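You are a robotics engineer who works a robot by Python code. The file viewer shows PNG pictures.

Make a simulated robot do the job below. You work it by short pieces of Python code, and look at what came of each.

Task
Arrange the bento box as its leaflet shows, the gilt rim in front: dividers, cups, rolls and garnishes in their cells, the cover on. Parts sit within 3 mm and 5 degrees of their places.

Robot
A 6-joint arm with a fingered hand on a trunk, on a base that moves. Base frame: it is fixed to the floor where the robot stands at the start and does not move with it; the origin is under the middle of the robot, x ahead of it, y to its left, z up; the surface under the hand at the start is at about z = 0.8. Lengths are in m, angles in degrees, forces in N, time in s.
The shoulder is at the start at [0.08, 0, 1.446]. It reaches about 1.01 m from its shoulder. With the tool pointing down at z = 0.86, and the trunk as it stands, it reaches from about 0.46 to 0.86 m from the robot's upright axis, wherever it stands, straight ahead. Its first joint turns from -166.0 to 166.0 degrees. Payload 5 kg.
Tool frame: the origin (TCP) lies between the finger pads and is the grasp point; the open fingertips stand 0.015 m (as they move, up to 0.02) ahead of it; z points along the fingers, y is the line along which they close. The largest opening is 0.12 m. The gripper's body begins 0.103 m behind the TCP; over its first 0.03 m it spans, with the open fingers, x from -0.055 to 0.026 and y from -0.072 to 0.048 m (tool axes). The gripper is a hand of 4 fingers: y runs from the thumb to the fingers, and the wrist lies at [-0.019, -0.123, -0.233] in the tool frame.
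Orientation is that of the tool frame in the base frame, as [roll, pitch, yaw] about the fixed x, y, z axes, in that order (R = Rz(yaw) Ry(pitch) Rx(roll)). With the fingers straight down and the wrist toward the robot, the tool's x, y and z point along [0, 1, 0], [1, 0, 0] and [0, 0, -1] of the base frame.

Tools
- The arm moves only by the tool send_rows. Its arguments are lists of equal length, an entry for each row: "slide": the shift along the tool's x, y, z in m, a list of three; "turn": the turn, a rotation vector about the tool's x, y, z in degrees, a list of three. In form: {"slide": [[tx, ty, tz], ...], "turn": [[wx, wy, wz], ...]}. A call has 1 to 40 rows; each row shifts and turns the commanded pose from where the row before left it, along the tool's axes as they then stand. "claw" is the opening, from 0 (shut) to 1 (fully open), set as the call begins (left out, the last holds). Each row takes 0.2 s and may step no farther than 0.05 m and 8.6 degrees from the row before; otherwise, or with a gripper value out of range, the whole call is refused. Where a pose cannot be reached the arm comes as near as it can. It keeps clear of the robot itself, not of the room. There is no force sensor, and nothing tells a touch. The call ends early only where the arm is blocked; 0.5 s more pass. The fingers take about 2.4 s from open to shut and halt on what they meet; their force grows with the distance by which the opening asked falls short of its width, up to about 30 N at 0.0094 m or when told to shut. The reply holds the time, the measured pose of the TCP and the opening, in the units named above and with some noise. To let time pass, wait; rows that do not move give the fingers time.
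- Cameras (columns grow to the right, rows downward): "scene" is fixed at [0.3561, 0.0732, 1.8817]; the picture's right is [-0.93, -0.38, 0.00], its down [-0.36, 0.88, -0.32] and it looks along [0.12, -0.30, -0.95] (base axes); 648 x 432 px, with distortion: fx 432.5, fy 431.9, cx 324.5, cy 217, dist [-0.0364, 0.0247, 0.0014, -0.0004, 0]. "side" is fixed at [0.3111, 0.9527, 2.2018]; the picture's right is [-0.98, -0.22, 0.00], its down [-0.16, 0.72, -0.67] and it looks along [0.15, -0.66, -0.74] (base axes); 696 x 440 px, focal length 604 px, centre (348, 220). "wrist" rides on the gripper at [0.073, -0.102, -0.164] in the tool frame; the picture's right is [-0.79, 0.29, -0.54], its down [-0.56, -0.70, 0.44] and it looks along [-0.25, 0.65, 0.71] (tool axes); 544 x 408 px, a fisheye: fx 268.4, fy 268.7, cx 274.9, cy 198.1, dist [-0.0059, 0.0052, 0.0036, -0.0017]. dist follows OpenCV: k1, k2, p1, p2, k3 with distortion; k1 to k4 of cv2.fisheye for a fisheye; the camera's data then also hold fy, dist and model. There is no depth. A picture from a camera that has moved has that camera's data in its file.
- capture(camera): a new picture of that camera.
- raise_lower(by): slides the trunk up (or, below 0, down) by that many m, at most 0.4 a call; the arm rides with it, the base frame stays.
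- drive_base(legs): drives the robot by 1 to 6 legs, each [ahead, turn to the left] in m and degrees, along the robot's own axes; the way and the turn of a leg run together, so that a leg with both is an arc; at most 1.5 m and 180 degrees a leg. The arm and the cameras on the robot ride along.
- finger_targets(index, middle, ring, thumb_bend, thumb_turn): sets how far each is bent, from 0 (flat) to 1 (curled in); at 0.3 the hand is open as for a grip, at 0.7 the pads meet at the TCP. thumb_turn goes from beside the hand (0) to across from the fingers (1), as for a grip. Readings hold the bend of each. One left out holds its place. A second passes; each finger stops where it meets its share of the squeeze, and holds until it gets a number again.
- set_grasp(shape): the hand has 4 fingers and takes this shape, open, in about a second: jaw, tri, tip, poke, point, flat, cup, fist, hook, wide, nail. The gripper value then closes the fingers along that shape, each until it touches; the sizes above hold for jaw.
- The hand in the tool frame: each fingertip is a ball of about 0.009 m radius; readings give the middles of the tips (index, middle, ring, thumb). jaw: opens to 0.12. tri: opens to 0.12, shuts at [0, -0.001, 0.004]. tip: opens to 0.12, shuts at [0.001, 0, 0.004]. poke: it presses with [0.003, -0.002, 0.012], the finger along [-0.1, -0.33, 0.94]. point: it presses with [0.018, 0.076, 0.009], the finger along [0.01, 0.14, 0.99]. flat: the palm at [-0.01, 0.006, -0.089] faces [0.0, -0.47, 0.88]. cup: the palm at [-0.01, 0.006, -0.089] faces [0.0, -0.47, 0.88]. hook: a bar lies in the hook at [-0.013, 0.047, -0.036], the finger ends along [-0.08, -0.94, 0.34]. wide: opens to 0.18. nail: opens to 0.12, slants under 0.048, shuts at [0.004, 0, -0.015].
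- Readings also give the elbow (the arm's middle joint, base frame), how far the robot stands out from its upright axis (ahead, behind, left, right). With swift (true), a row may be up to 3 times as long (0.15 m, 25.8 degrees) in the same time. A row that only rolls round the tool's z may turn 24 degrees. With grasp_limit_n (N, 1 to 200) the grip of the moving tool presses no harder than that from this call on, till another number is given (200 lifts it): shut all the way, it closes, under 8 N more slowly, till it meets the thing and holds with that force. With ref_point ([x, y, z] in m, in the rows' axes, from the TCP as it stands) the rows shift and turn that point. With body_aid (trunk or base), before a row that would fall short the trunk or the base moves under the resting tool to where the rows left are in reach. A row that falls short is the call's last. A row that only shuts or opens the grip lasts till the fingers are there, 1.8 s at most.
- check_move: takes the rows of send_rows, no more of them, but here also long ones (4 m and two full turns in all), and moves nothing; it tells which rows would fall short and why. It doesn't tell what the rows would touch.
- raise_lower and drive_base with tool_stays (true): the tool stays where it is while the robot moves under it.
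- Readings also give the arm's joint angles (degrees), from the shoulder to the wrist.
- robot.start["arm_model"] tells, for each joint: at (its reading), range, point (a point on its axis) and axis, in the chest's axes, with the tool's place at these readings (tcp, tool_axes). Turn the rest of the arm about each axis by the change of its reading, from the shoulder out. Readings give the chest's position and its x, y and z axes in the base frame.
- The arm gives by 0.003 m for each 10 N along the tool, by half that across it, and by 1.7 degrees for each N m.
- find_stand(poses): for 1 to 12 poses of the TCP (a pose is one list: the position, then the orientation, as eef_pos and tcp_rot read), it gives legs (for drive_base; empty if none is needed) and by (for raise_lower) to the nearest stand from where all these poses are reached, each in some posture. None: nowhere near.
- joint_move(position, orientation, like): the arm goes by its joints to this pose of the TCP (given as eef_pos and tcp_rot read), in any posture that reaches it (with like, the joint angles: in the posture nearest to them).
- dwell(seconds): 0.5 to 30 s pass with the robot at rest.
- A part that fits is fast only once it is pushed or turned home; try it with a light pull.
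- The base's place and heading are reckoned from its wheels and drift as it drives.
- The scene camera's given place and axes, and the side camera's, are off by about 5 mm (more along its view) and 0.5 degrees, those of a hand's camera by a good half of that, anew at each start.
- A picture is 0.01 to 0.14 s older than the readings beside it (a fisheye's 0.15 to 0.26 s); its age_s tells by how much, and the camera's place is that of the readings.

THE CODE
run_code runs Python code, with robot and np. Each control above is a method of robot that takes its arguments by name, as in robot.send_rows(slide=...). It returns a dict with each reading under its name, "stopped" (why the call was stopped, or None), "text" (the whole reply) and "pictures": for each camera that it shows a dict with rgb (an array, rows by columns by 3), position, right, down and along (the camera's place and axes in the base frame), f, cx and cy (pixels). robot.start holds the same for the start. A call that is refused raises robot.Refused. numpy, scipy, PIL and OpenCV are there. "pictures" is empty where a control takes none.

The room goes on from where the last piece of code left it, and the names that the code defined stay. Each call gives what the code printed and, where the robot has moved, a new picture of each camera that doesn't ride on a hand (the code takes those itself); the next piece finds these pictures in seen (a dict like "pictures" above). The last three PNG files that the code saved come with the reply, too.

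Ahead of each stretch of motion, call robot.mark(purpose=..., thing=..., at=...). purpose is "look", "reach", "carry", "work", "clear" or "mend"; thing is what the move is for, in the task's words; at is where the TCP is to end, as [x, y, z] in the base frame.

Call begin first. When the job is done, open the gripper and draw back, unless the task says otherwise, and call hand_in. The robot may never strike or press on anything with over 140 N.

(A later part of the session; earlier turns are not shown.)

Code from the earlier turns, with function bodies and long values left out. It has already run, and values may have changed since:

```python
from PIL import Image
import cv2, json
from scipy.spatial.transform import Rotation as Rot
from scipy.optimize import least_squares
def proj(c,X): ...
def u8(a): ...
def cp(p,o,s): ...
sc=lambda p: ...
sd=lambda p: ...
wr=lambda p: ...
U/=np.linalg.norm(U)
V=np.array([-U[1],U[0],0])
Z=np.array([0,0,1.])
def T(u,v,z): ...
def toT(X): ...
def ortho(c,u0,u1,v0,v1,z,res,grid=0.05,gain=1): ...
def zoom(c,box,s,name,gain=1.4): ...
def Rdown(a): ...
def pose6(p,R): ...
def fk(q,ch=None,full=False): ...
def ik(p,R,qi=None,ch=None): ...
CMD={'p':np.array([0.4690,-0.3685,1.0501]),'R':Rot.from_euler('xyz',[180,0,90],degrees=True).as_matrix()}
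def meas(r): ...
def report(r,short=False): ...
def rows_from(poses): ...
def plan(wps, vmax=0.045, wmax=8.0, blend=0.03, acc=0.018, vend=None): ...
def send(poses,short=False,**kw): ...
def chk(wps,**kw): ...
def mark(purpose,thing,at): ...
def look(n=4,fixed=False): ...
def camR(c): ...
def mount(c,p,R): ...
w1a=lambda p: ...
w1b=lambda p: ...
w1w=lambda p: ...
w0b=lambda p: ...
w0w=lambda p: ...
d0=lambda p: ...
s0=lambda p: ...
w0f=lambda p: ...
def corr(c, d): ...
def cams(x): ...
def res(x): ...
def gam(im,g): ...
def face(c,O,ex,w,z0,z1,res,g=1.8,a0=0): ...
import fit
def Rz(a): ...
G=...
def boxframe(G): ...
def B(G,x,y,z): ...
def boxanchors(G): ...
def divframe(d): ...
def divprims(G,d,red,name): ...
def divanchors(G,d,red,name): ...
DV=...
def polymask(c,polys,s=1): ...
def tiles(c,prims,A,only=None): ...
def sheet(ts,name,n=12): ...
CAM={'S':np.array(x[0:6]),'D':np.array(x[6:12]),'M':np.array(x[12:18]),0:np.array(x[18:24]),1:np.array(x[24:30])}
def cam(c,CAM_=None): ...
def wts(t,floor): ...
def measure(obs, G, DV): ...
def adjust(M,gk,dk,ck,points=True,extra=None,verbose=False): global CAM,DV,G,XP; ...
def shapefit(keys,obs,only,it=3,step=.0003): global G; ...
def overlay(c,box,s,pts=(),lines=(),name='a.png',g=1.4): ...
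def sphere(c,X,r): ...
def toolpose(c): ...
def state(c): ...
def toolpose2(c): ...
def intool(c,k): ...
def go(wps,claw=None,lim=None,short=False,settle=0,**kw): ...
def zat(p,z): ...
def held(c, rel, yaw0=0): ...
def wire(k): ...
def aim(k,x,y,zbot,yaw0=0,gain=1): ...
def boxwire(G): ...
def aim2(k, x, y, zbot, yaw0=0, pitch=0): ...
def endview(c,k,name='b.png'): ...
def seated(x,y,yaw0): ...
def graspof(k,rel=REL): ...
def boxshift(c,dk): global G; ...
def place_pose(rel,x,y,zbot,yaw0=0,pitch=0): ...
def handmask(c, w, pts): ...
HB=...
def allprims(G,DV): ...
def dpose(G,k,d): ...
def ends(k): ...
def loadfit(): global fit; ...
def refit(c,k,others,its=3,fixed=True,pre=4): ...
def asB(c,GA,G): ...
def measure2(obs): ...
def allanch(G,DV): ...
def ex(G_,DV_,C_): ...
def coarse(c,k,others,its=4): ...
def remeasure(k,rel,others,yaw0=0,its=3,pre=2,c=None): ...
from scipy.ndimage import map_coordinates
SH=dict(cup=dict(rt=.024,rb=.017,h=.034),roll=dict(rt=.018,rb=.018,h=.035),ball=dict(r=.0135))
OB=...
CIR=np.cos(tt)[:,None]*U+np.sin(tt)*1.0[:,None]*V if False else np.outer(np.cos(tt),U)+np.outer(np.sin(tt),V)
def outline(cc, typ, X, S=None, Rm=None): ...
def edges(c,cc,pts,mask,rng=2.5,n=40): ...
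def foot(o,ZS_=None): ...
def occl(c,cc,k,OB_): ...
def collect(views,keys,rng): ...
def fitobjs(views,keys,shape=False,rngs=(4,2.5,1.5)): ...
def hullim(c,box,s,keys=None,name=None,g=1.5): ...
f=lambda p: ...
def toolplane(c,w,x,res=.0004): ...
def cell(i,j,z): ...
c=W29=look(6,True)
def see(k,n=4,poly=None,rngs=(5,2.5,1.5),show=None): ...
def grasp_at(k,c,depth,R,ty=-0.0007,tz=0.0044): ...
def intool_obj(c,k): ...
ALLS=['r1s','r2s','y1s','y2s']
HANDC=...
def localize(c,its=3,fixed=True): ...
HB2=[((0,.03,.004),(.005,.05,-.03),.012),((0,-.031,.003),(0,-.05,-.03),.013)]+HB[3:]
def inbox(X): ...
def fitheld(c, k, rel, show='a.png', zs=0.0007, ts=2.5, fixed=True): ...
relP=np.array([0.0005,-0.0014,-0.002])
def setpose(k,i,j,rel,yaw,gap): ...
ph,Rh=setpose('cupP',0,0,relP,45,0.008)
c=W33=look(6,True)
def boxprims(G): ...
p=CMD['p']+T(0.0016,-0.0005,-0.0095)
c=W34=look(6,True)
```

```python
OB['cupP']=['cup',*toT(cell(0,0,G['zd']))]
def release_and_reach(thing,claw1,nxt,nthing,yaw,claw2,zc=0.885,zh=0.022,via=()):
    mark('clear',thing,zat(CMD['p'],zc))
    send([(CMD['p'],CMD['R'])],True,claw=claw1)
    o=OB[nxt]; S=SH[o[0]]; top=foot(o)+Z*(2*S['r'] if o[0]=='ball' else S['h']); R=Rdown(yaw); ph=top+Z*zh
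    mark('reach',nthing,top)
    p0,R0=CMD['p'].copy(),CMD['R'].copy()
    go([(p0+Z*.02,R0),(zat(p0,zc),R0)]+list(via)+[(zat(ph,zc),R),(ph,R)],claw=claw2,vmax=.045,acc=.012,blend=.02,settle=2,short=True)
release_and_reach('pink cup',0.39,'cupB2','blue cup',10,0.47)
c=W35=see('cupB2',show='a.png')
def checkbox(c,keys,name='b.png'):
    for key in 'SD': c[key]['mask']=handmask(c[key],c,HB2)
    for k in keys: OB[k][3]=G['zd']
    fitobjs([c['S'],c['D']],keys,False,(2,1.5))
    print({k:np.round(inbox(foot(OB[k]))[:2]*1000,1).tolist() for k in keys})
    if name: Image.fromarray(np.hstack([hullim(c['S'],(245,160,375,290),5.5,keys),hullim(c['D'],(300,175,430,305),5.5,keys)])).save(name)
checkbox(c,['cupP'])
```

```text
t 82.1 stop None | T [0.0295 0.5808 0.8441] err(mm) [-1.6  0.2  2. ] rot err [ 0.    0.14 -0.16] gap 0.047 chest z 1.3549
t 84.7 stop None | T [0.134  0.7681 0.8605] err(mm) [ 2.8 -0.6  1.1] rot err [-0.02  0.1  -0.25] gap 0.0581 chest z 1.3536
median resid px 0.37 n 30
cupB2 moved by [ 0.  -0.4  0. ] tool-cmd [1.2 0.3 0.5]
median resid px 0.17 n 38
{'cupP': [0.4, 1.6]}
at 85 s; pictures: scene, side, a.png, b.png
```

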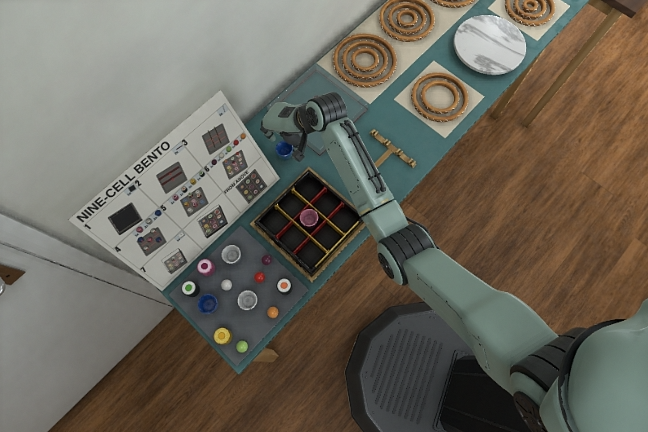

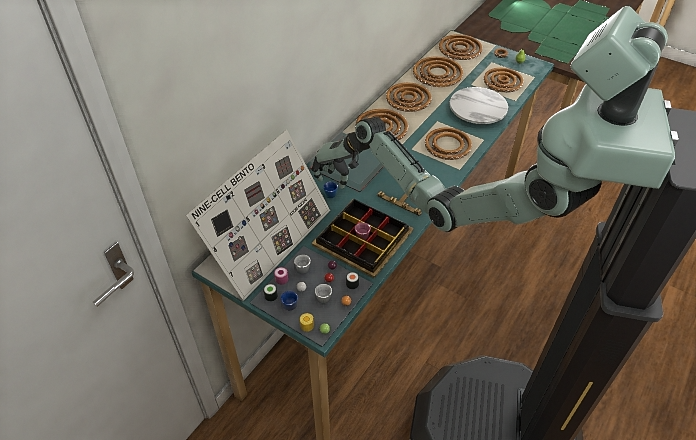

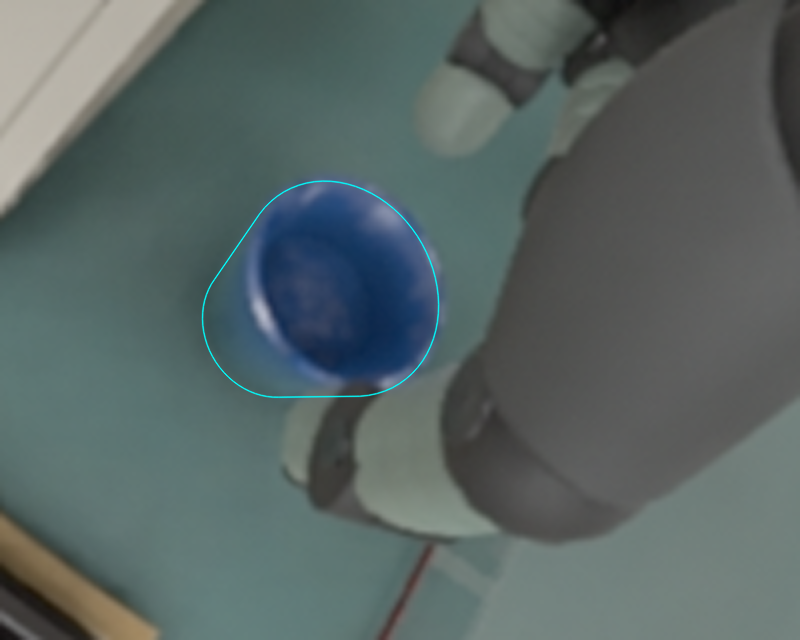

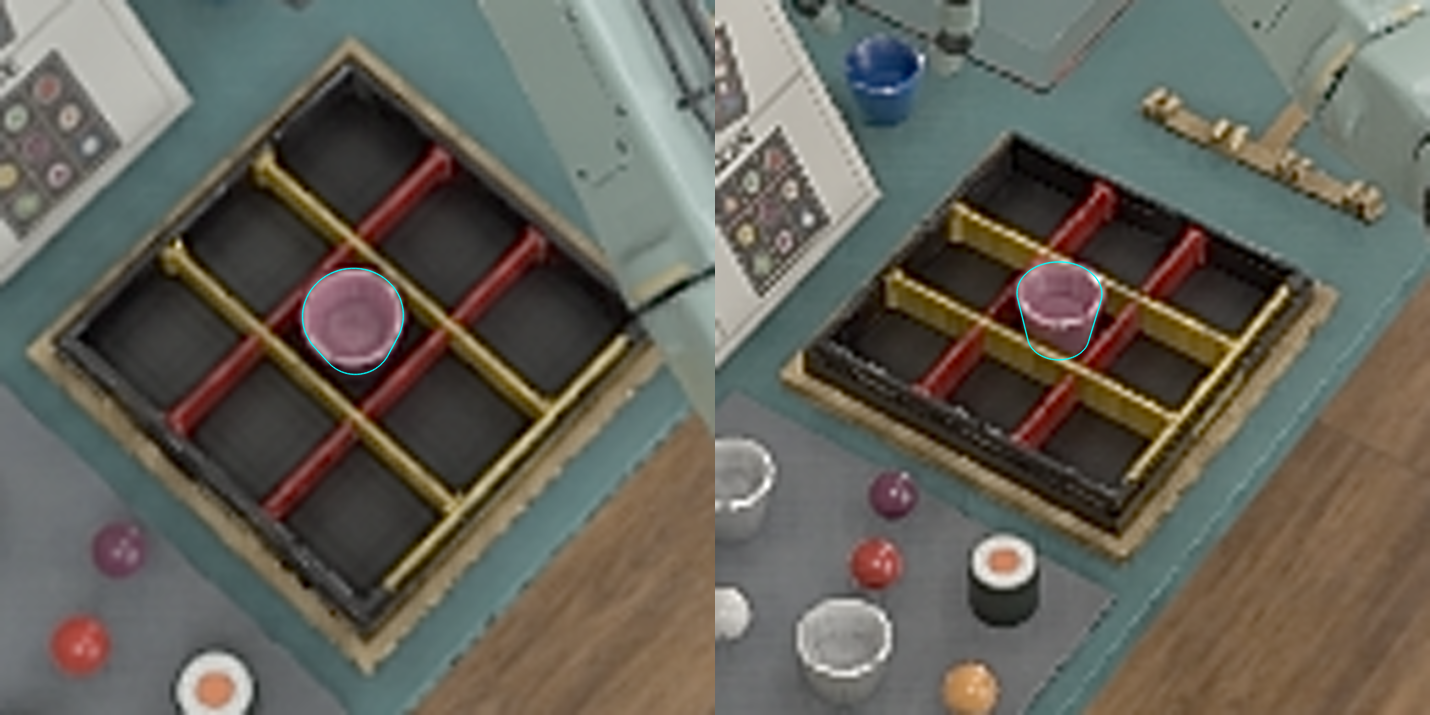

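```python
def toponly(cc,typ,X,N,h,Rm=None):
    if typ=='ball' or len(h)==0: return N,h
    P=outline(cc,typ,X,None,Rm)@N.T; k=P[72:].max(0)>=P[:72].max(0)-0.4
    return N[k],h[k]
TOP=True
def collect(views,keys,rng):
    E=[]
    for c in views:
        cc=cam(c)
        for k in keys:
            o=OB[k]; X=foot(o)
            if (X-cc['position'])@cc['along']<0.02: continue
            N,h=edges(c,cc,outline(cc,o[0],X),occl(c,cc,k,OB),rng)
            if TOP: N,h=toponly(cc,o[0],X,N,h)
            if len(h)>=5: E.append((cc,k,N,h,1 if c.get('model')=='fisheye' else .7))
    return E
c=W35; o0=foot(OB['cupB2']); fitobjs([c],['cupB2'],False,(2.5,1.5)); print(toT(foot(OB['cupB2'])-o0)); checkbox(c,['cupP'],None)
def pick(k,c,depth,lim=6,extra=(0,0,0),ty=-0.0007):
    pg=grasp_at(k,c,depth,CMD['R'],ty)+T(*extra)
    go([(zat(pg,CMD['p'][2]-.006),CMD['R']),(pg,CMD['R'])],vmax=.012,acc=.006,blend=.004,short=True)
    r=send([(CMD['p'],CMD['R'])],False,claw=0.0,grasp_limit_n=lim); return r
r=pick('cupB2',c,0.0045,extra=(-0.0004,0,0))
c=look(4); zoom(c,(200,170,340,330),4,'a.png')
```

```text
median resid px 0.38 n 30
[ 0. -0.  0.]
median resid px 0.06 n 29
{'cupP': [0.3, 1.5]}
t 85.8 stop None | T [0.1303 0.7674 0.8373] err(mm) [ 0.8 -1.3  0.3] rot err [-0.13  0.18 -0.25] gap 0.0581 chest z 1.3536
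t 87.1 stop None | T [0.1305 0.7675 0.8374] err(mm) [ 1.  -1.2  0.4] rot err [-0.02  0.1  -0.25] gap 0.0425 chest z 1.3536
   tips [[-0.0006, 0.0277, 0.0041], [-0.0118, -0.0039, -0.058], [-0.033, -0.0079, -0.0682], [0.0004, -0.031, 0.0027]] q [40.2, 35.6, 0.0, 64.9, 18.3, -68.2, -30.8]
at 87 s; pictures: scene, side, a.png
```

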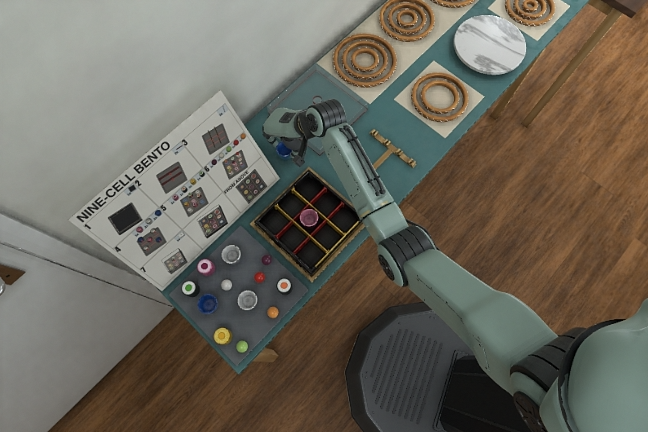

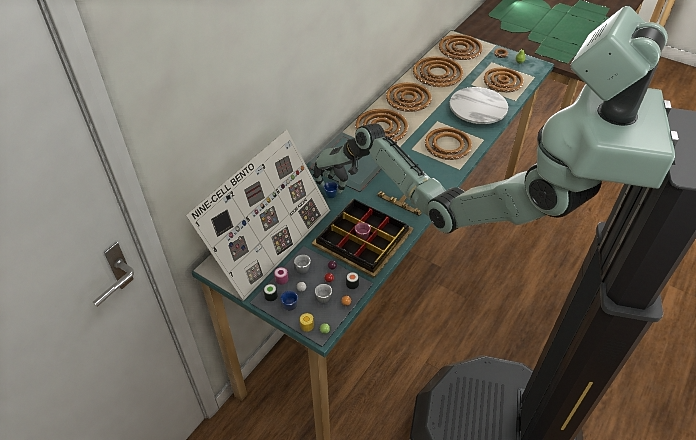

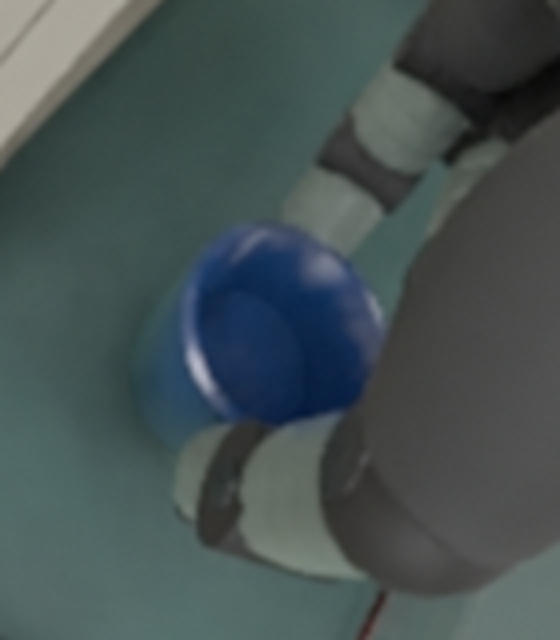

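```python
def carry(k,thing,i,j,rel,yaw,zc=0.893,gap=0.008,via=(),show='a.png'):
    ph,Rh=setpose(k,i,j,rel,yaw,gap); mark('carry',thing,ph-Z*gap); p0,R0=CMD['p'].copy(),CMD['R'].copy()
    ps=plan([(zat(p0,zc+.004),R0)]+list(via)+[(zat(ph,zc+.004),Rh),(ph,Rh)],vmax=.04,acc=.010,blend=.02); send(ps+[ps[-1]]*2,True)
    c=look(6,True); c['mask']=polymask(c,[HANDC]); OB[k]=[OB[k][0],*toT(cell(i,j,G['zd']+gap))]; localize(c); X,Rm=fitheld(c,k,rel,show)
    return c,X,Rm
relC=np.array([0.,-0.0005,-0.0003])
c,X,Rm=carry('cupB2','blue cup',1,-1,relC,45)
```

```text
t 90.3 stop None | T [0.0919 0.5175 0.8533] err(mm) [0.2 0.1 0. ] rot err [-0.28  0.   -0.29] gap 0.0406 chest z 1.3536
box [0.0305, 0.5796, -0.4866] cam [-0.5  0.2 -0.   0.3 -0.  -0. ] rms 0.62 33
cupB2 foot in box (mm) [ 61.3 -61.5 817.1] tilt [-1.1 -0.4] top in tool [-0.2  1.7 -0.3] n [15, 5, 7] res 0.27
at 90 s; pictures: scene, side, a.png
```

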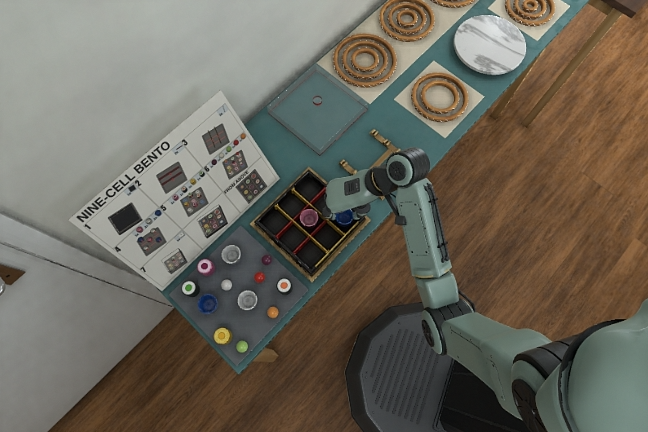

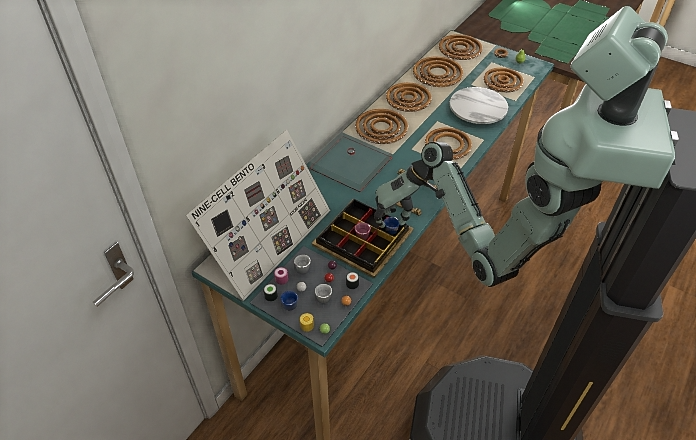

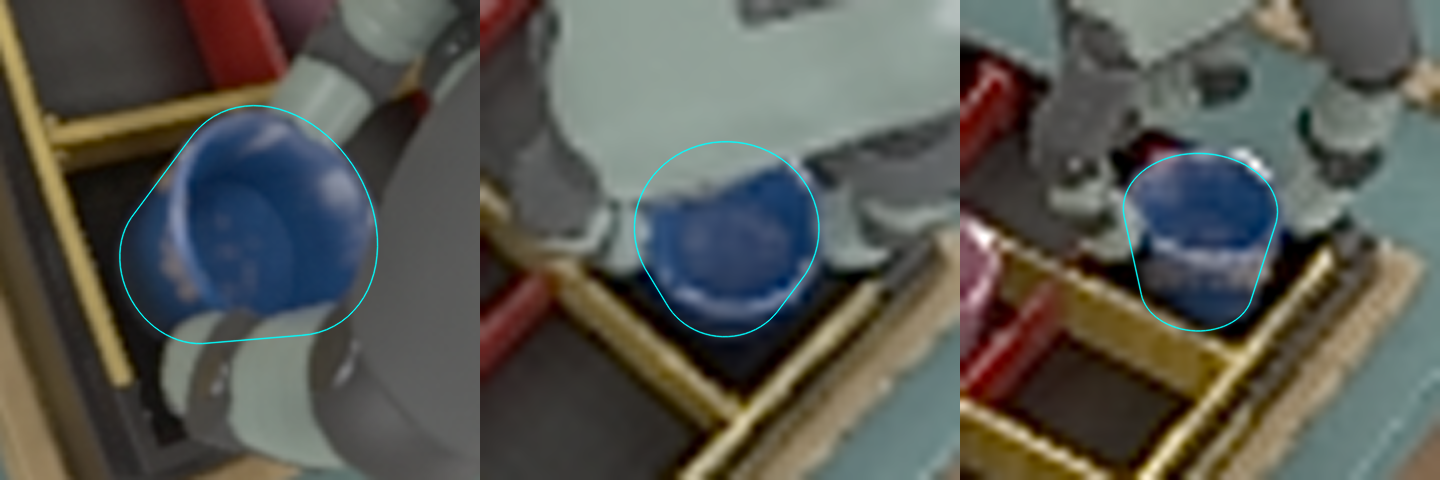

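```python
def ridge(c,cc,ctr,Rm,r,mask,rng,near=True):
    Y=fit.ycc(c['rgb'].astype(float))[...,0]; out=[]; d=cc['position']-ctr; d=d-Z*d[2]; d/=np.linalg.norm(d)
    step=2 if c.get('model')=='fisheye' else 4; ds=np.arange(-rng-1,rng+1.01,.25)
    for i in range(0,72,step):
        if near and CIR[i]@d<-0.1: continue
        p,pa,pb=proj(cc,ctr+(CIR[[i,i-1,(i+1)%72]]*r)@Rm.T); t=pb-pa; t/=np.linalg.norm(t); nn=np.array([t[1],-t[0]])
        Q=p+ds[:,None,None]*nn+np.array([-.7,0,.7])[None,:,None]*t
        if Q.min()<10 or Q[...,0].max()>Y.shape[1]-10 or Q[...,1].max()>Y.shape[0]-10: continue
        if map_coordinates(mask,[Q[4:-4,:,1],Q[4:-4,:,0]],order=0).min()<.5: continue
        x0,y0=int(p[0])-9,int(p[1])-9; pr=map_coordinates(Y[y0:y0+19,x0:x0+19],[Q[...,1]-y0,Q[...,0]-x0],order=3,mode='nearest').mean(1)
        g=2*pr[4:-4]-pr[:-8]-pr[8:]; dd=ds[4:-4]; j=np.argmax(g)
        if j==0 or j==len(g)-1 or g[j]<3: continue
        den=g[j-1]-2*g[j]+g[j+1]; out.append((i,nn,nn@p+dd[j]+.25*np.clip(.5*(g[j-1]-g[j+1])/den,-1,1)))
    return np.array([o[0] for o in out],int),np.array([o[1] for o in out]).reshape(-1,2),np.array([o[2] for o in out])
RL=0.0222; ZL=0.0006
HB3=[((0,.031,.004),(.005,.05,-.03),.008),((0,-.032,.003),(0,-.05,-.03),.008),((0,-.05,-.04),(0,-.045,-.11),.016),((.005,.05,-.03),(.011,.035,-.09),.010),((-.015,.01,-.115),(-.019,-.123,-.233),.04)]
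def fitheld(c,k,rel,show='a.png',zs=.002,ys=.001,ts=2.0,fixed=True,floor=False):
    typ=OB[k][0]; S=SH[typ]; h=S['r'] if typ=='ball' else S['h']; p,R=toolpose2(c); top0=p+R@rel; x=np.zeros(5)
    if floor: top0=foot(OB[k])+Z*h
    def pose(x):
        Rm=Rot.from_rotvec(x[3]*U+x[4]*V,degrees=True).as_matrix() if typ!='ball' else np.eye(3); top=top0+T(*x[:3])*.001
        return top-Rm@Z*h,Rm
    vs=[c]+([c['S'],c['D']] if fixed else [])
    for v in vs[1:]: v['mask']=handmask(v,c,HB3)
    for rng in (3.5,2.5,1.5):
        X,Rm=pose(x); E=[]; E2=[]
        for v in vs:
            cc=cam(v); m=v['mask'].copy(); O={**OB,k:[typ,*toT(X)]}; m=m*occl({**v,'mask':m},cc,k,O); rg=rng if v is c else min(rng,1.5); w=1 if v is c else 1.2
            pts=outline(cc,typ,X,None,Rm); N,hh=edges(v,cc,pts,m,rg); N,hh=toponly(cc,typ,X,N,hh,Rm)
            if len(hh)>=3: E.append((cc,N,hh,w))
            if typ=='cup':
                ii,N,hh=ridge(v,cc,X+Rm@Z*(h-ZL),Rm,RL,m,rg)
                if len(hh)>=3: E2.append((cc,ii,N,hh,w))
        def f(x):
            X,Rm=pose(x); dt=R.T@T(*x[:3])*.001
            pri=[x[0]/10,x[1]/10,x[2]*10,x[3]*10,x[4]*10] if floor else [dt[0]/.003,dt[1]/ys*2,dt[2]/zs*2,x[3]/ts*2,x[4]/ts*2]
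            return np.concatenate([pri]+[((outline(cc,typ,X,None,Rm)@N.T).max(0)-hh)*w/.4 for cc,N,hh,w in E]+[((proj(cc,X+(Z*(h-ZL)+CIR[ii]*RL)@Rm.T)*N).sum(1)-hh)*w/.4 for cc,ii,N,hh,w in E2])
        s=least_squares(f,x,loss='cauchy',f_scale=1.5); x=s.x
    X,Rm=pose(x); OB[k]=[typ,*toT(X)]
    print(k,'foot in box (mm)',np.round(inbox(X)*1000,1),'top',np.round(inbox(X+Rm@Z*h)[:2]*1000,1),'tilt',np.round(x[3:],1),'top in tool',np.round(R.T@(X+Rm@Z*h-p)*1000,1),'n',[len(e[2]) for e in E],[len(e[3]) for e in E2],'res',round(float(np.median(np.abs(s.fun)))*.4,2))
    if show:
        ims=[]
        for v in vs:
            cc=cam(v); q=np.round(proj(cc,X+Z*h*.6)).astype(int); w=50 if v is c else 20; sc_=4.8 if v is c else 12; bx=(q[0]-w,q[1]-w,q[0]+w,q[1]+w)
            if bx[0]<0 or bx[1]<0: continue
            im=overlay(cc,bx,sc_,name=None,g=1.6,lines=[(X+(Z*(h-ZL)+CIR*(RL if typ=='cup' else S['rt']))@Rm.T,(255,255,0))] if typ!='ball' else [])
            hl=cv2.convexHull(outline(cc,typ,X,None,Rm).astype(np.float32))[:,0]; cv2.polylines(im,[np.round(((hl-bx[:2]+.5)*sc_-.5)*16).astype(np.int32)],True,(0,255,255),1,cv2.LINE_AA,4); ims.append(im[:480,:480])
        if ims and all(i.shape==ims[0].shape for i in ims): Image.fromarray(np.hstack(ims)).save(show)
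    return X,Rm
W37=c
X,Rm=fitheld(c,'cupB2',np.array([0,-0.0008,-0.002]),'a.png',zs=.004,ys=.002)
sav=OB['cupP']; fitheld(W34,'cupP',np.array([0,0.0003,-0.003]),'b.png',zs=.004,ys=.002); OB['cupP']=sav
```

```text
cupB2 foot in box (mm) [ 61.6 -63.3 819.2] top [ 62.4 -62.5] tilt [-1.3  1.3] top in tool [-0.  -0.4 -2.4] n [14, 3, 7] [11, 7, 5] res 0.29
cupP foot in box (mm) [  1.1   0.7 811.4] top [0.3 0.8] tilt [-0.2 -1.1] top in tool [ 0.5  0.1 -4.6] n [15, 3, 6] [11, 6, 5] res 0.17
at 90 s; pictures: a.png, b.png
```

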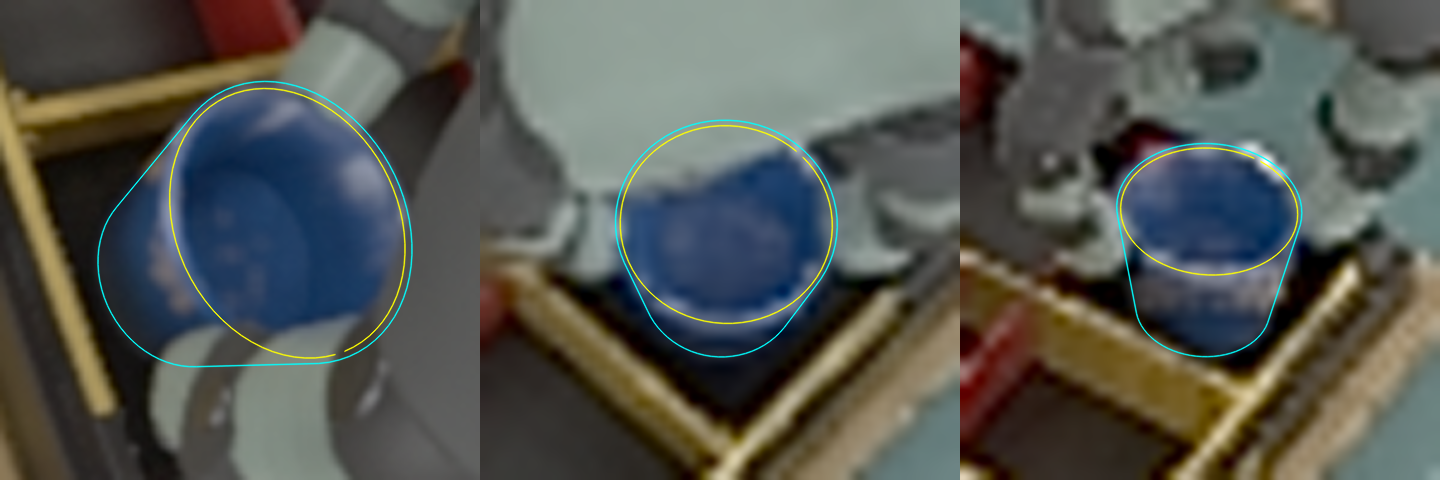

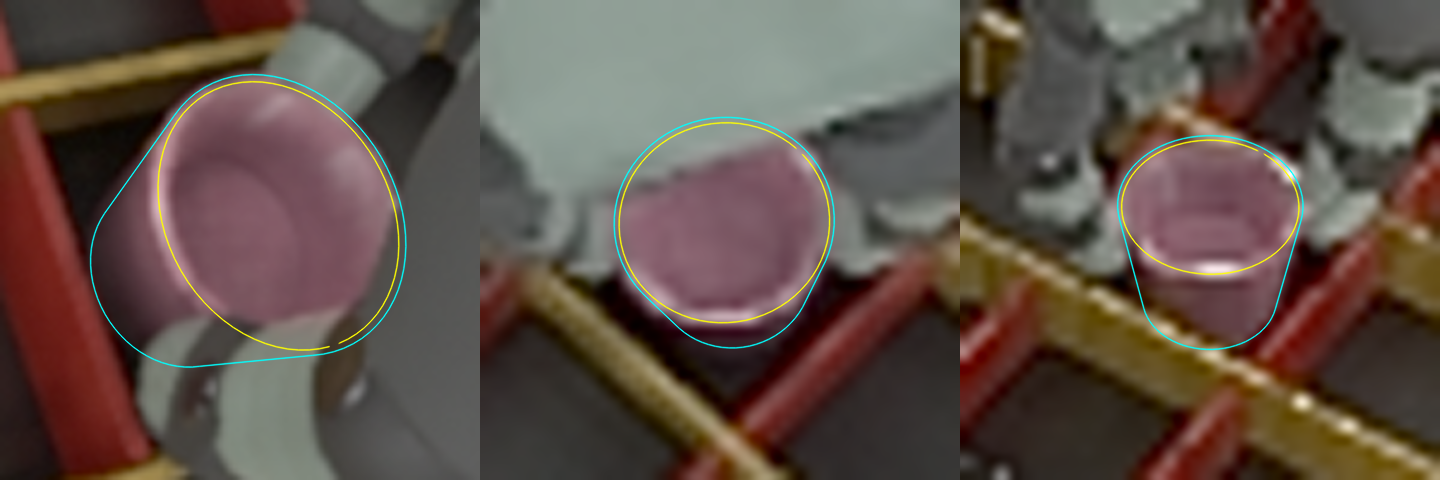

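```python
CC=0.0623
def lower(k,X,Rm,i,j,extra=0.0004):
    S=SH[OB[k][0]]; mid=X+Rm@Z*S['h']*.4; tgt=B(G,i*CC,j*CC,0); d=(tgt-mid)*[1,1,0]+Z*(G['zd']-X[2]-extra); print('move',np.round(toT(d)*1000,1))
    go([(CMD['p']+d*[1,1,.3],CMD['R']),(CMD['p']+d,CMD['R'])],vmax=.004,acc=.003,blend=.002,short=True)
    OB[k]=[OB[k][0],*toT(B(G,i*CC,j*CC,G['zd']))]
lower('cupB2',X,Rm,1,-1)
release_and_reach('blue cup',0.39,'cupW1','white cup',45,0.47,zc=0.887)
c=W38=see('cupW1',show='a.png'); checkbox(c,['cupP','cupB2'])
```

```text
move [  0.4   0.7 -10. ]
t 91.4 stop None | T [0.092  0.5171 0.8446] err(mm) [-0.  -0.9  1.3] rot err [-0.28  0.   -0.29] gap 0.0409 chest z 1.3537
t 92.7 stop None | T [0.0916 0.5179 0.8441] err(mm) [-0.5 -0.1  0.8] rot err [-0.28  0.   -0.29] gap 0.0454 chest z 1.3536
t 95.7 stop None | T [-0.167   0.6573  0.8651] err(mm) [ 1.3 -0.9 -0.6] rot err [-0.14  0.14 -0.05] gap 0.0563 chest z 1.3536
median resid px 0.08 n 31
cupW1 moved by [-1.3 -0.8  0. ] tool-cmd [ 0.3 -1.7 -1.8]
median resid px 0.12 n 19
{'cupP': [0.4, 1.7], 'cupB2': [63.1, -61.6]}
at 96 s; pictures: scene, side, a.png, b.png
```

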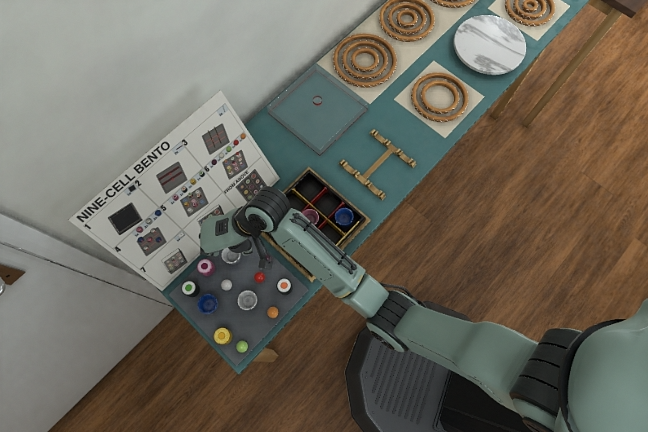

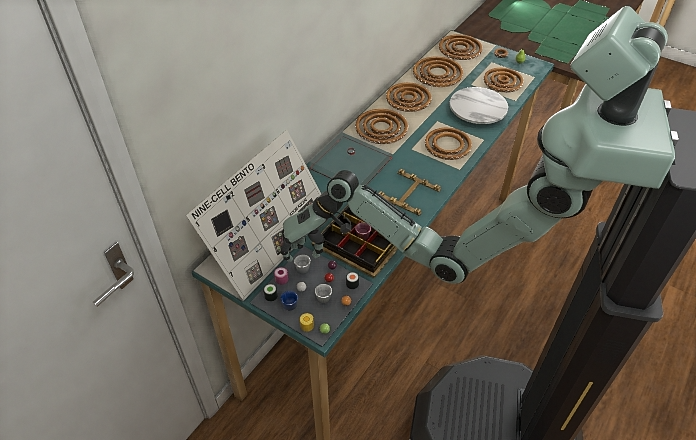

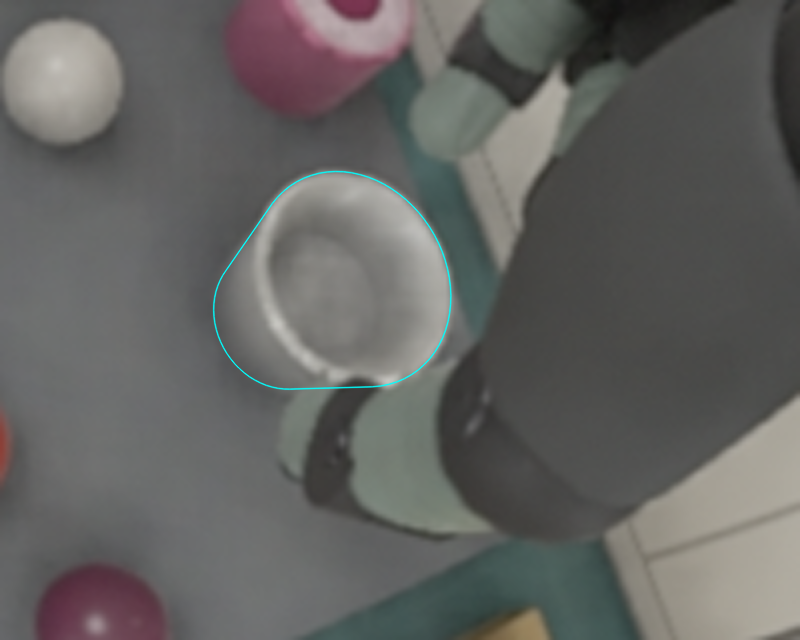

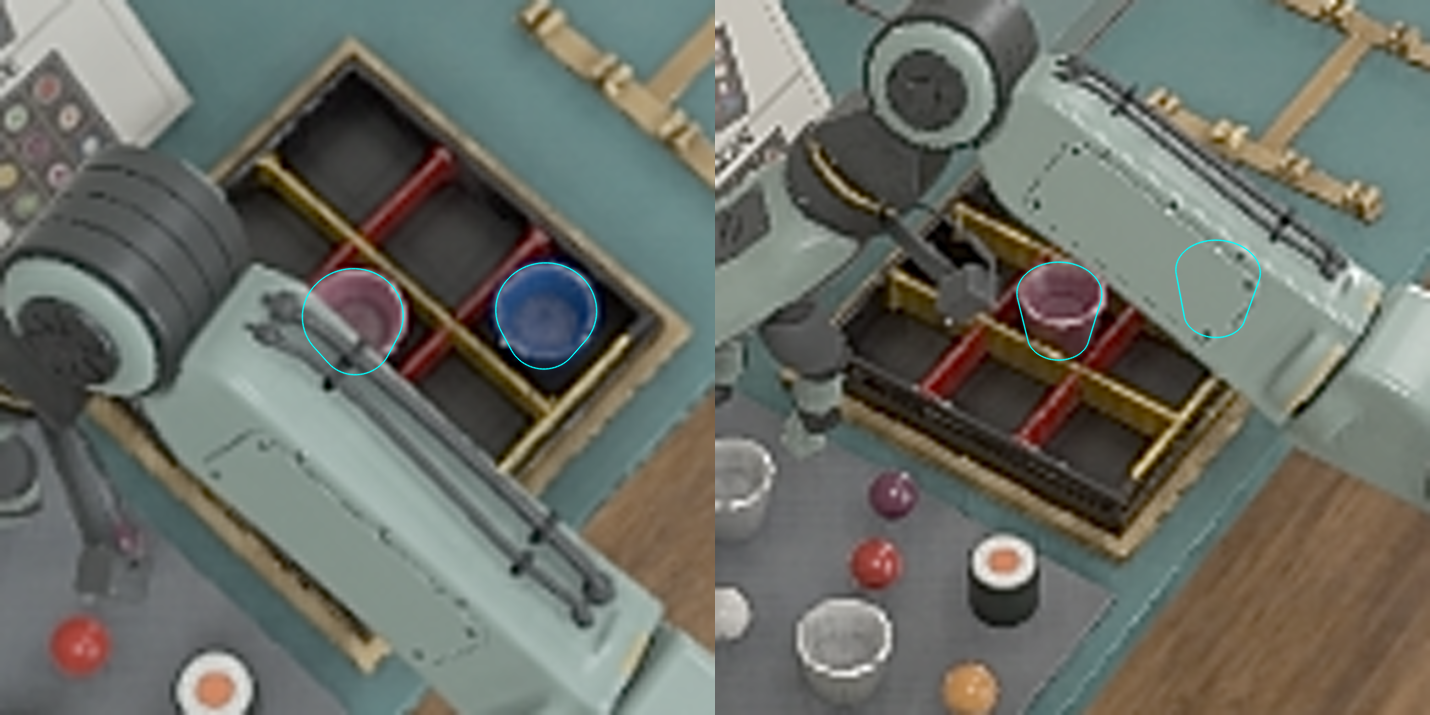

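```python
r=pick('cupW1',c,0.004)
relC=np.array([0.,-0.0005,-0.002])
c,X,Rm=carry('cupW1','white cup',1,1,relC,45,zc=0.893)
```

```text
t 96.8 stop None | T [-0.1702  0.6587  0.8442] err(mm) [ 0.1 -0.9 -0.8] rot err [-0.14  0.14 -0.05] gap 0.0563 chest z 1.3536
t 98.3 stop None | T [-0.1702  0.6587  0.8443] err(mm) [ 0.1 -0.9 -0.7] rot err [-0.14  0.14 -0.05] gap 0.0424 chest z 1.3536
   tips [[0.0017, 0.0287, 0.0054], [-0.0113, -0.0045, -0.0602], [-0.0326, -0.0083, -0.0709], [0.0006, -0.0294, 0.0032]] q [16.6, 21.1, 0.0, 90.3, 23.3, -82.3, -37.5]
t 101.7 stop None | T [0.0926 0.6402 0.8514] err(mm) [-0.1 -1.4 -0.2] rot err [-0.35  0.07 -0.07] gap 0.0408 chest z 1.3536
box [0.0314, 0.5784, -0.4261] cam [-0.6  0.3 -0.6  0.   0.3  0.4] rms 0.89 57
cupW1 foot in box (mm) [ 60.3  59.8 815.3] top [61.  61.4] tilt [-2.5  1.1] top in tool [ 0.1 -0.7 -0.9] n [19, 6, 7] [11, 7, 6] res 0.25
at 102 s; pictures: scene, side, a.png
```

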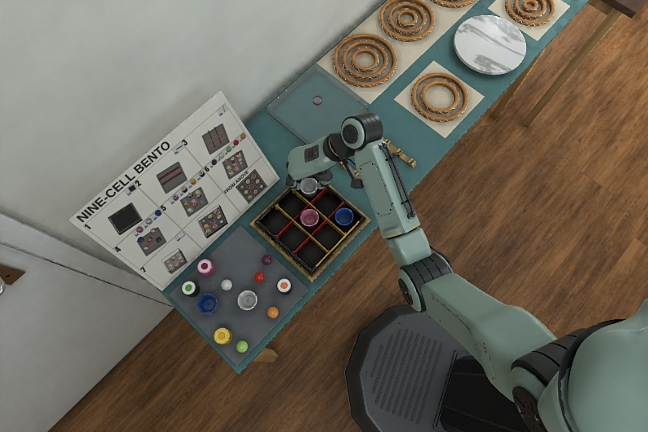

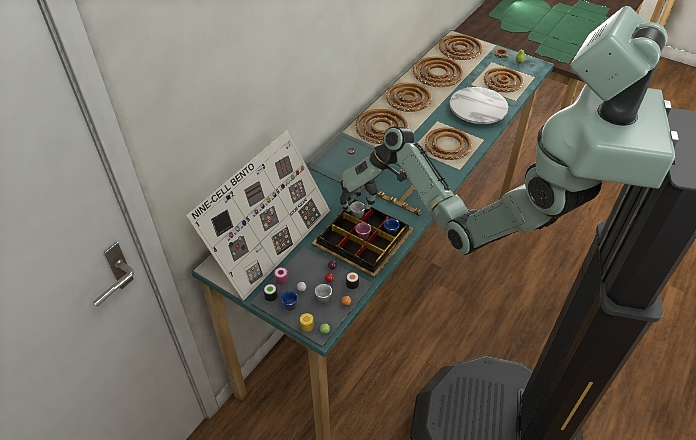

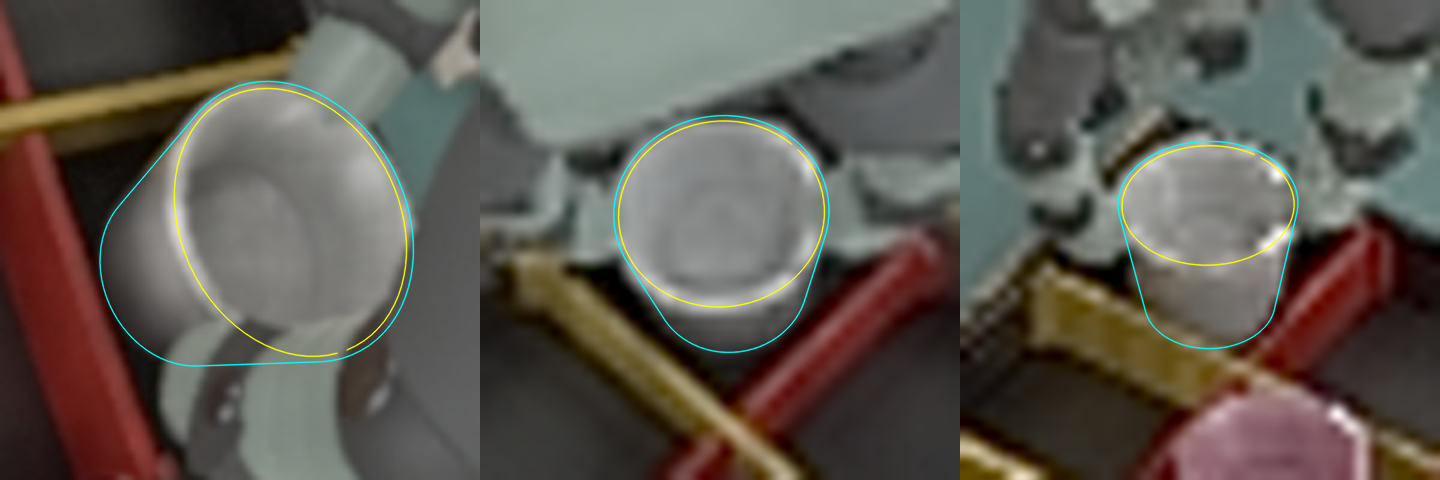

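```python
W39=c
def boxfixed(c,keys,upd=False):
    global G
    G0=dict(G); obs=[]
    for key in 'SD':
        m=handmask(c[key],c,HB2); cc=cam(c[key])
        for k in keys: cv2.fillConvexPoly(m,np.round(cv2.convexHull(outline(cc,OB[k][0],foot(OB[k])).astype(np.float32))).astype(np.int32),0)
        obs.append(({**c[key],'mask':cv2.erode(m,np.ones((3,3)))},ALLS,['ribT','gilt']+[a+'|e' for a in ALLS]+[a+'|m' for a in ALLS]))
    for it in range(3): M=measure(obs,G,DV); s=adjust(M,['bu','bv','bth'],[],[],points=False)
    out=[round(float(G[q]),4) for q in ('bu','bv','bth')]
    if not upd: G=G0
    return out,round(float(np.sqrt(np.mean(s.fun**2))),2),[len(m[1]) for m in M]
for cc_,ks in ((W29,[]),(W35,['cupP']),(W38,['cupP','cupB2']),(W39,['cupP','cupB2','cupW1'])): print(boxfixed(cc_,ks))
d=lambda a,b,bx:cv2.resize(u8(128+3*(a['rgb']-b['rgb']))[bx[1]:bx[3],bx[0]:bx[2]],None,fx=5.5,fy=5.5,interpolation=cv2.INTER_CUBIC)
Image.fromarray(np.hstack([d(W39['S'],W35['S'],(245,160,375,290)),d(W39['D'],W35['D'],(300,175,430,305))])).save('b.png')
```

```text
([0.0303, 0.5798, -0.6348], 0.51, [33, 37])
([0.0305, 0.5797, -0.4164], 0.54, [32, 30])
([0.0316, 0.5786, -0.4061], 0.47, [8, 12])
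([0.0314, 0.5787, -0.541], 0.43, [31, 25])
at 102 s; pictures: b.png
```

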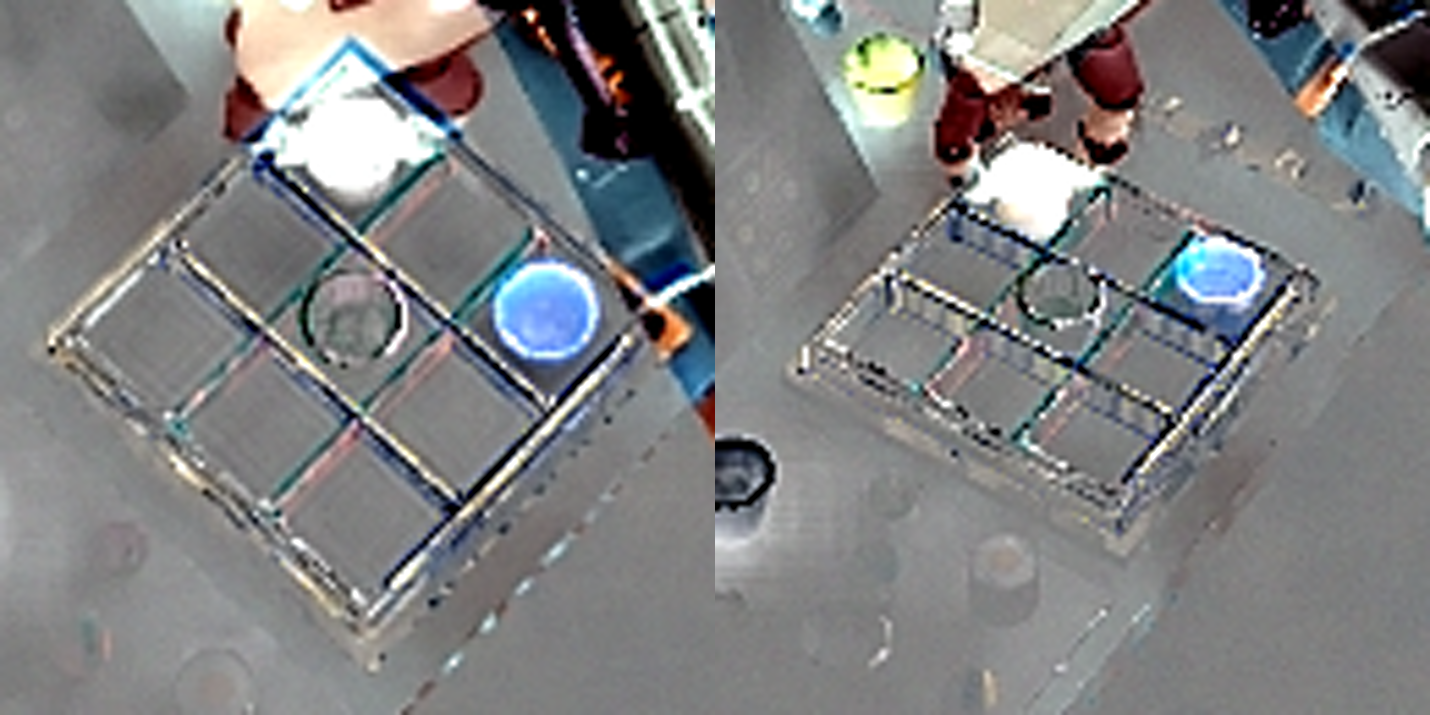

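```python
c=W39
for k,n in (('cupP','a.png'),('cupB2','b.png')):
    OB[k][3]=G['zd']; fitheld(c,k,np.zeros(3),n,floor=True)
```

```text
cupP foot in box (mm) [  0.7   1.  811.1] top [0.7 1. ] tilt [0. 0.] top in tool [85.4 -1.   3.7] n [47, 15, 12] [19, 10, 10] res 0.29
cupB2 foot in box (mm) [ 62.3 -60.9 812.4] top [ 62.4 -60.9] tilt [0. 0.] top in tool [ 85.3 -88.4   2.7] n [60, 15, 12] [19, 10, 10] res 0.14
at 102 s; pictures: a.png, b.png
```

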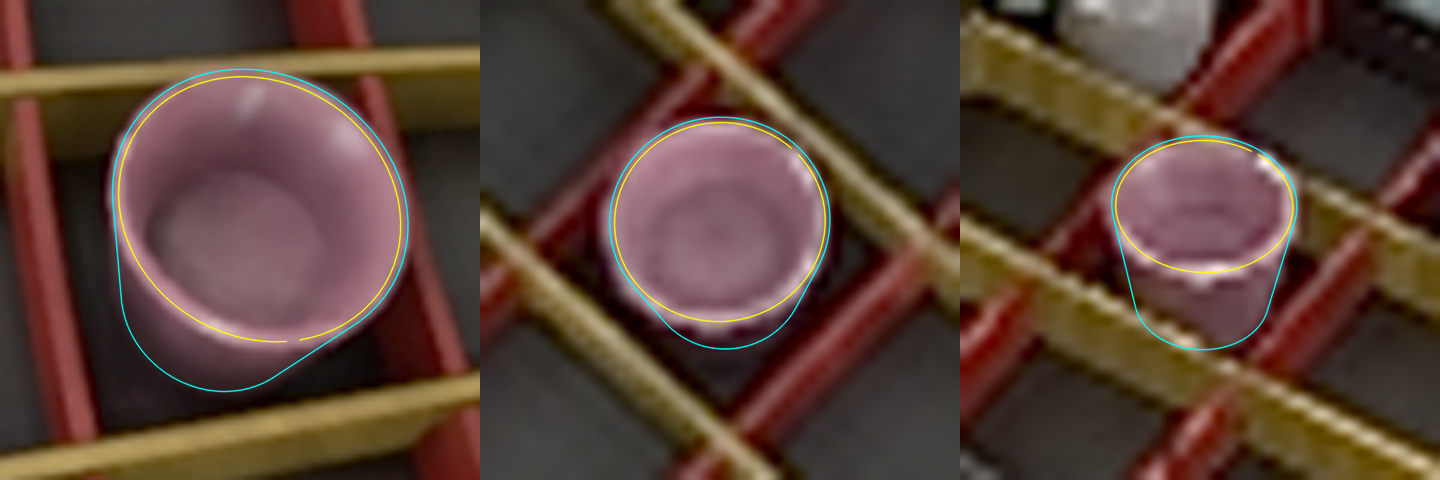

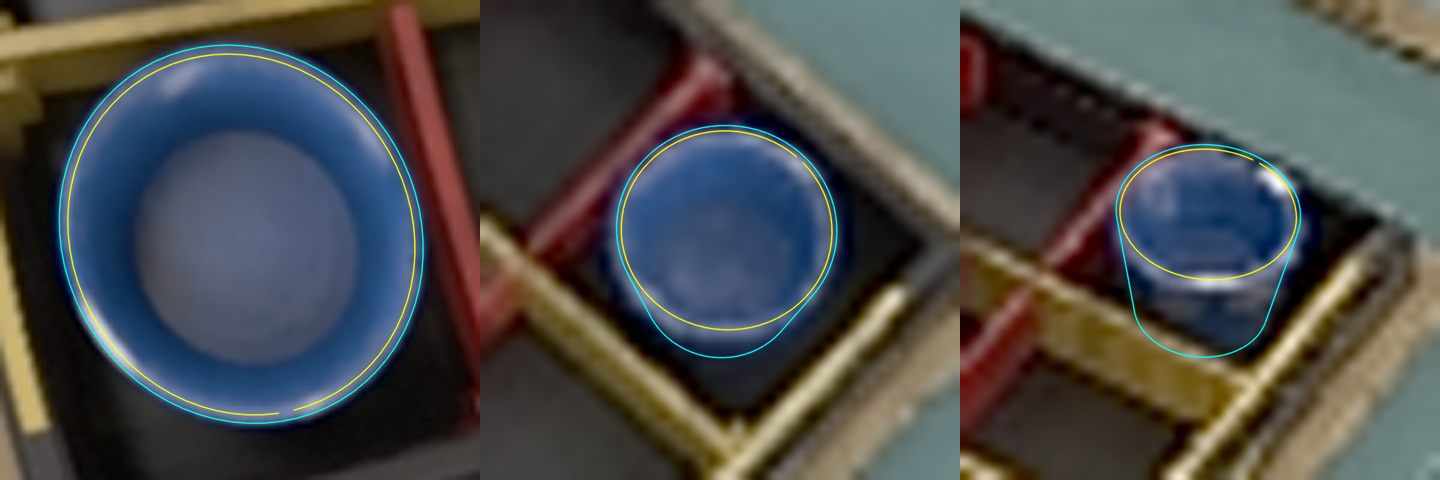

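```python
def floorfit(views,keys,shape=False,rngs=(2,1.5),sig=None):
    global RL,ZL
    for rng in rngs:
        E=[];E2=[]
        for v in views:
            cc=cam(v); fish=v.get('model')=='fisheye'
            for k in keys:
                typ=OB[k][0]; X=foot(OB[k])
                if (X-cc['position'])@cc['along']<.02: continue
                m=occl(v,cc,k,OB); N,hh=edges(v,cc,outline(cc,typ,X),m,rng); N,hh=toponly(cc,typ,X,N,hh)
                if len(hh)>=3: E.append((cc,k,N,hh,1.))
                if typ=='cup':
                    ii,N,hh=ridge(v,cc,X+Z*(SH['cup']['h']-ZL),np.eye(3),RL,m,rng)
                    if len(hh)>=3: E2.append((cc,k,ii,N,hh,1.))
        def un(x):
            O={k:foot(OB[k])+T(x[2*i],x[2*i+1],0)*.001 for i,k in enumerate(keys)}; S={t:dict(q) for t,q in SH.items()}; rl=RL
            if shape: S['cup']['rt']+=x[-3]*.001; S['cup']['h']+=x[-2]*.001; rl=RL+x[-1]*.001
            return O,S,rl
        def f(x):
            O,S,rl=un(x)
            return np.concatenate([x*.1]+[((outline(cc,OB[k][0],O[k],S[OB[k][0]])@N.T).max(0)-hh)*w/.4 for cc,k,N,hh,w in E]+[((proj(cc,O[k]+Z*(S['cup']['h']-ZL)+CIR[ii]*rl)*N).sum(1)-hh)*w/.4 for cc,k,ii,N,hh,w in E2])
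        s=least_squares(f,np.zeros(2*len(keys)+3*shape),loss='cauchy',f_scale=1.5); O,S,RL=un(s.x); SH.update(S)
        for k in keys: OB[k]=[OB[k][0],*toT(O[k])]
    print({k:np.round(inbox(foot(OB[k]))[:2]*1000,1).tolist() for k in keys},'res',round(float(np.median(np.abs(s.fun)))*.4,2),len(s.fun))
for k in ('cupP','cupB2'): OB[k][3]=G['zd']
floorfit([c,c['S'],c['D']],['cupP','cupB2'],True); print(SH['cup'],RL)
X,Rm=fitheld(c,'cupW1',np.array([0,-0.0005,-0.001]),None)
cc=cam(c); ims=[]
for k in ('cupP','cupB2'):
    X0_=foot(OB[k]); q=np.round(proj(cc,X0_+Z*.025)).astype(int)
    ims.append(overlay(cc,(q[0]-48,q[1]-48,q[0]+48,q[1]+48),7,name=None,g=1.6,lines=[(X0_+Z*.003+CIR*.0162,(255,255,0)),(X0_+Z*.008+CIR*.0162,(0,255,0))]))
Image.fromarray(np.hstack(ims)).save('a.png')
```

```text
{'cupP': [0.4, 1.2], 'cupB2': [62.1, -60.9]} res 0.15 246
{'rt': np.float64(0.023438294099157257), 'rb': np.float64(0.017078898085073537), 'h': np.float64(0.037094974687084246)} 0.022619346375965185
cupW1 foot in box (mm) [ 60.4  59.3 814.2] top [61.2 61.6] tilt [-3.6  1.2] top in tool [-0.2 -0.7 -0.9] n [19, 6, 7] [11, 7, 6] res 0.22
at 102 s; pictures: a.png
```

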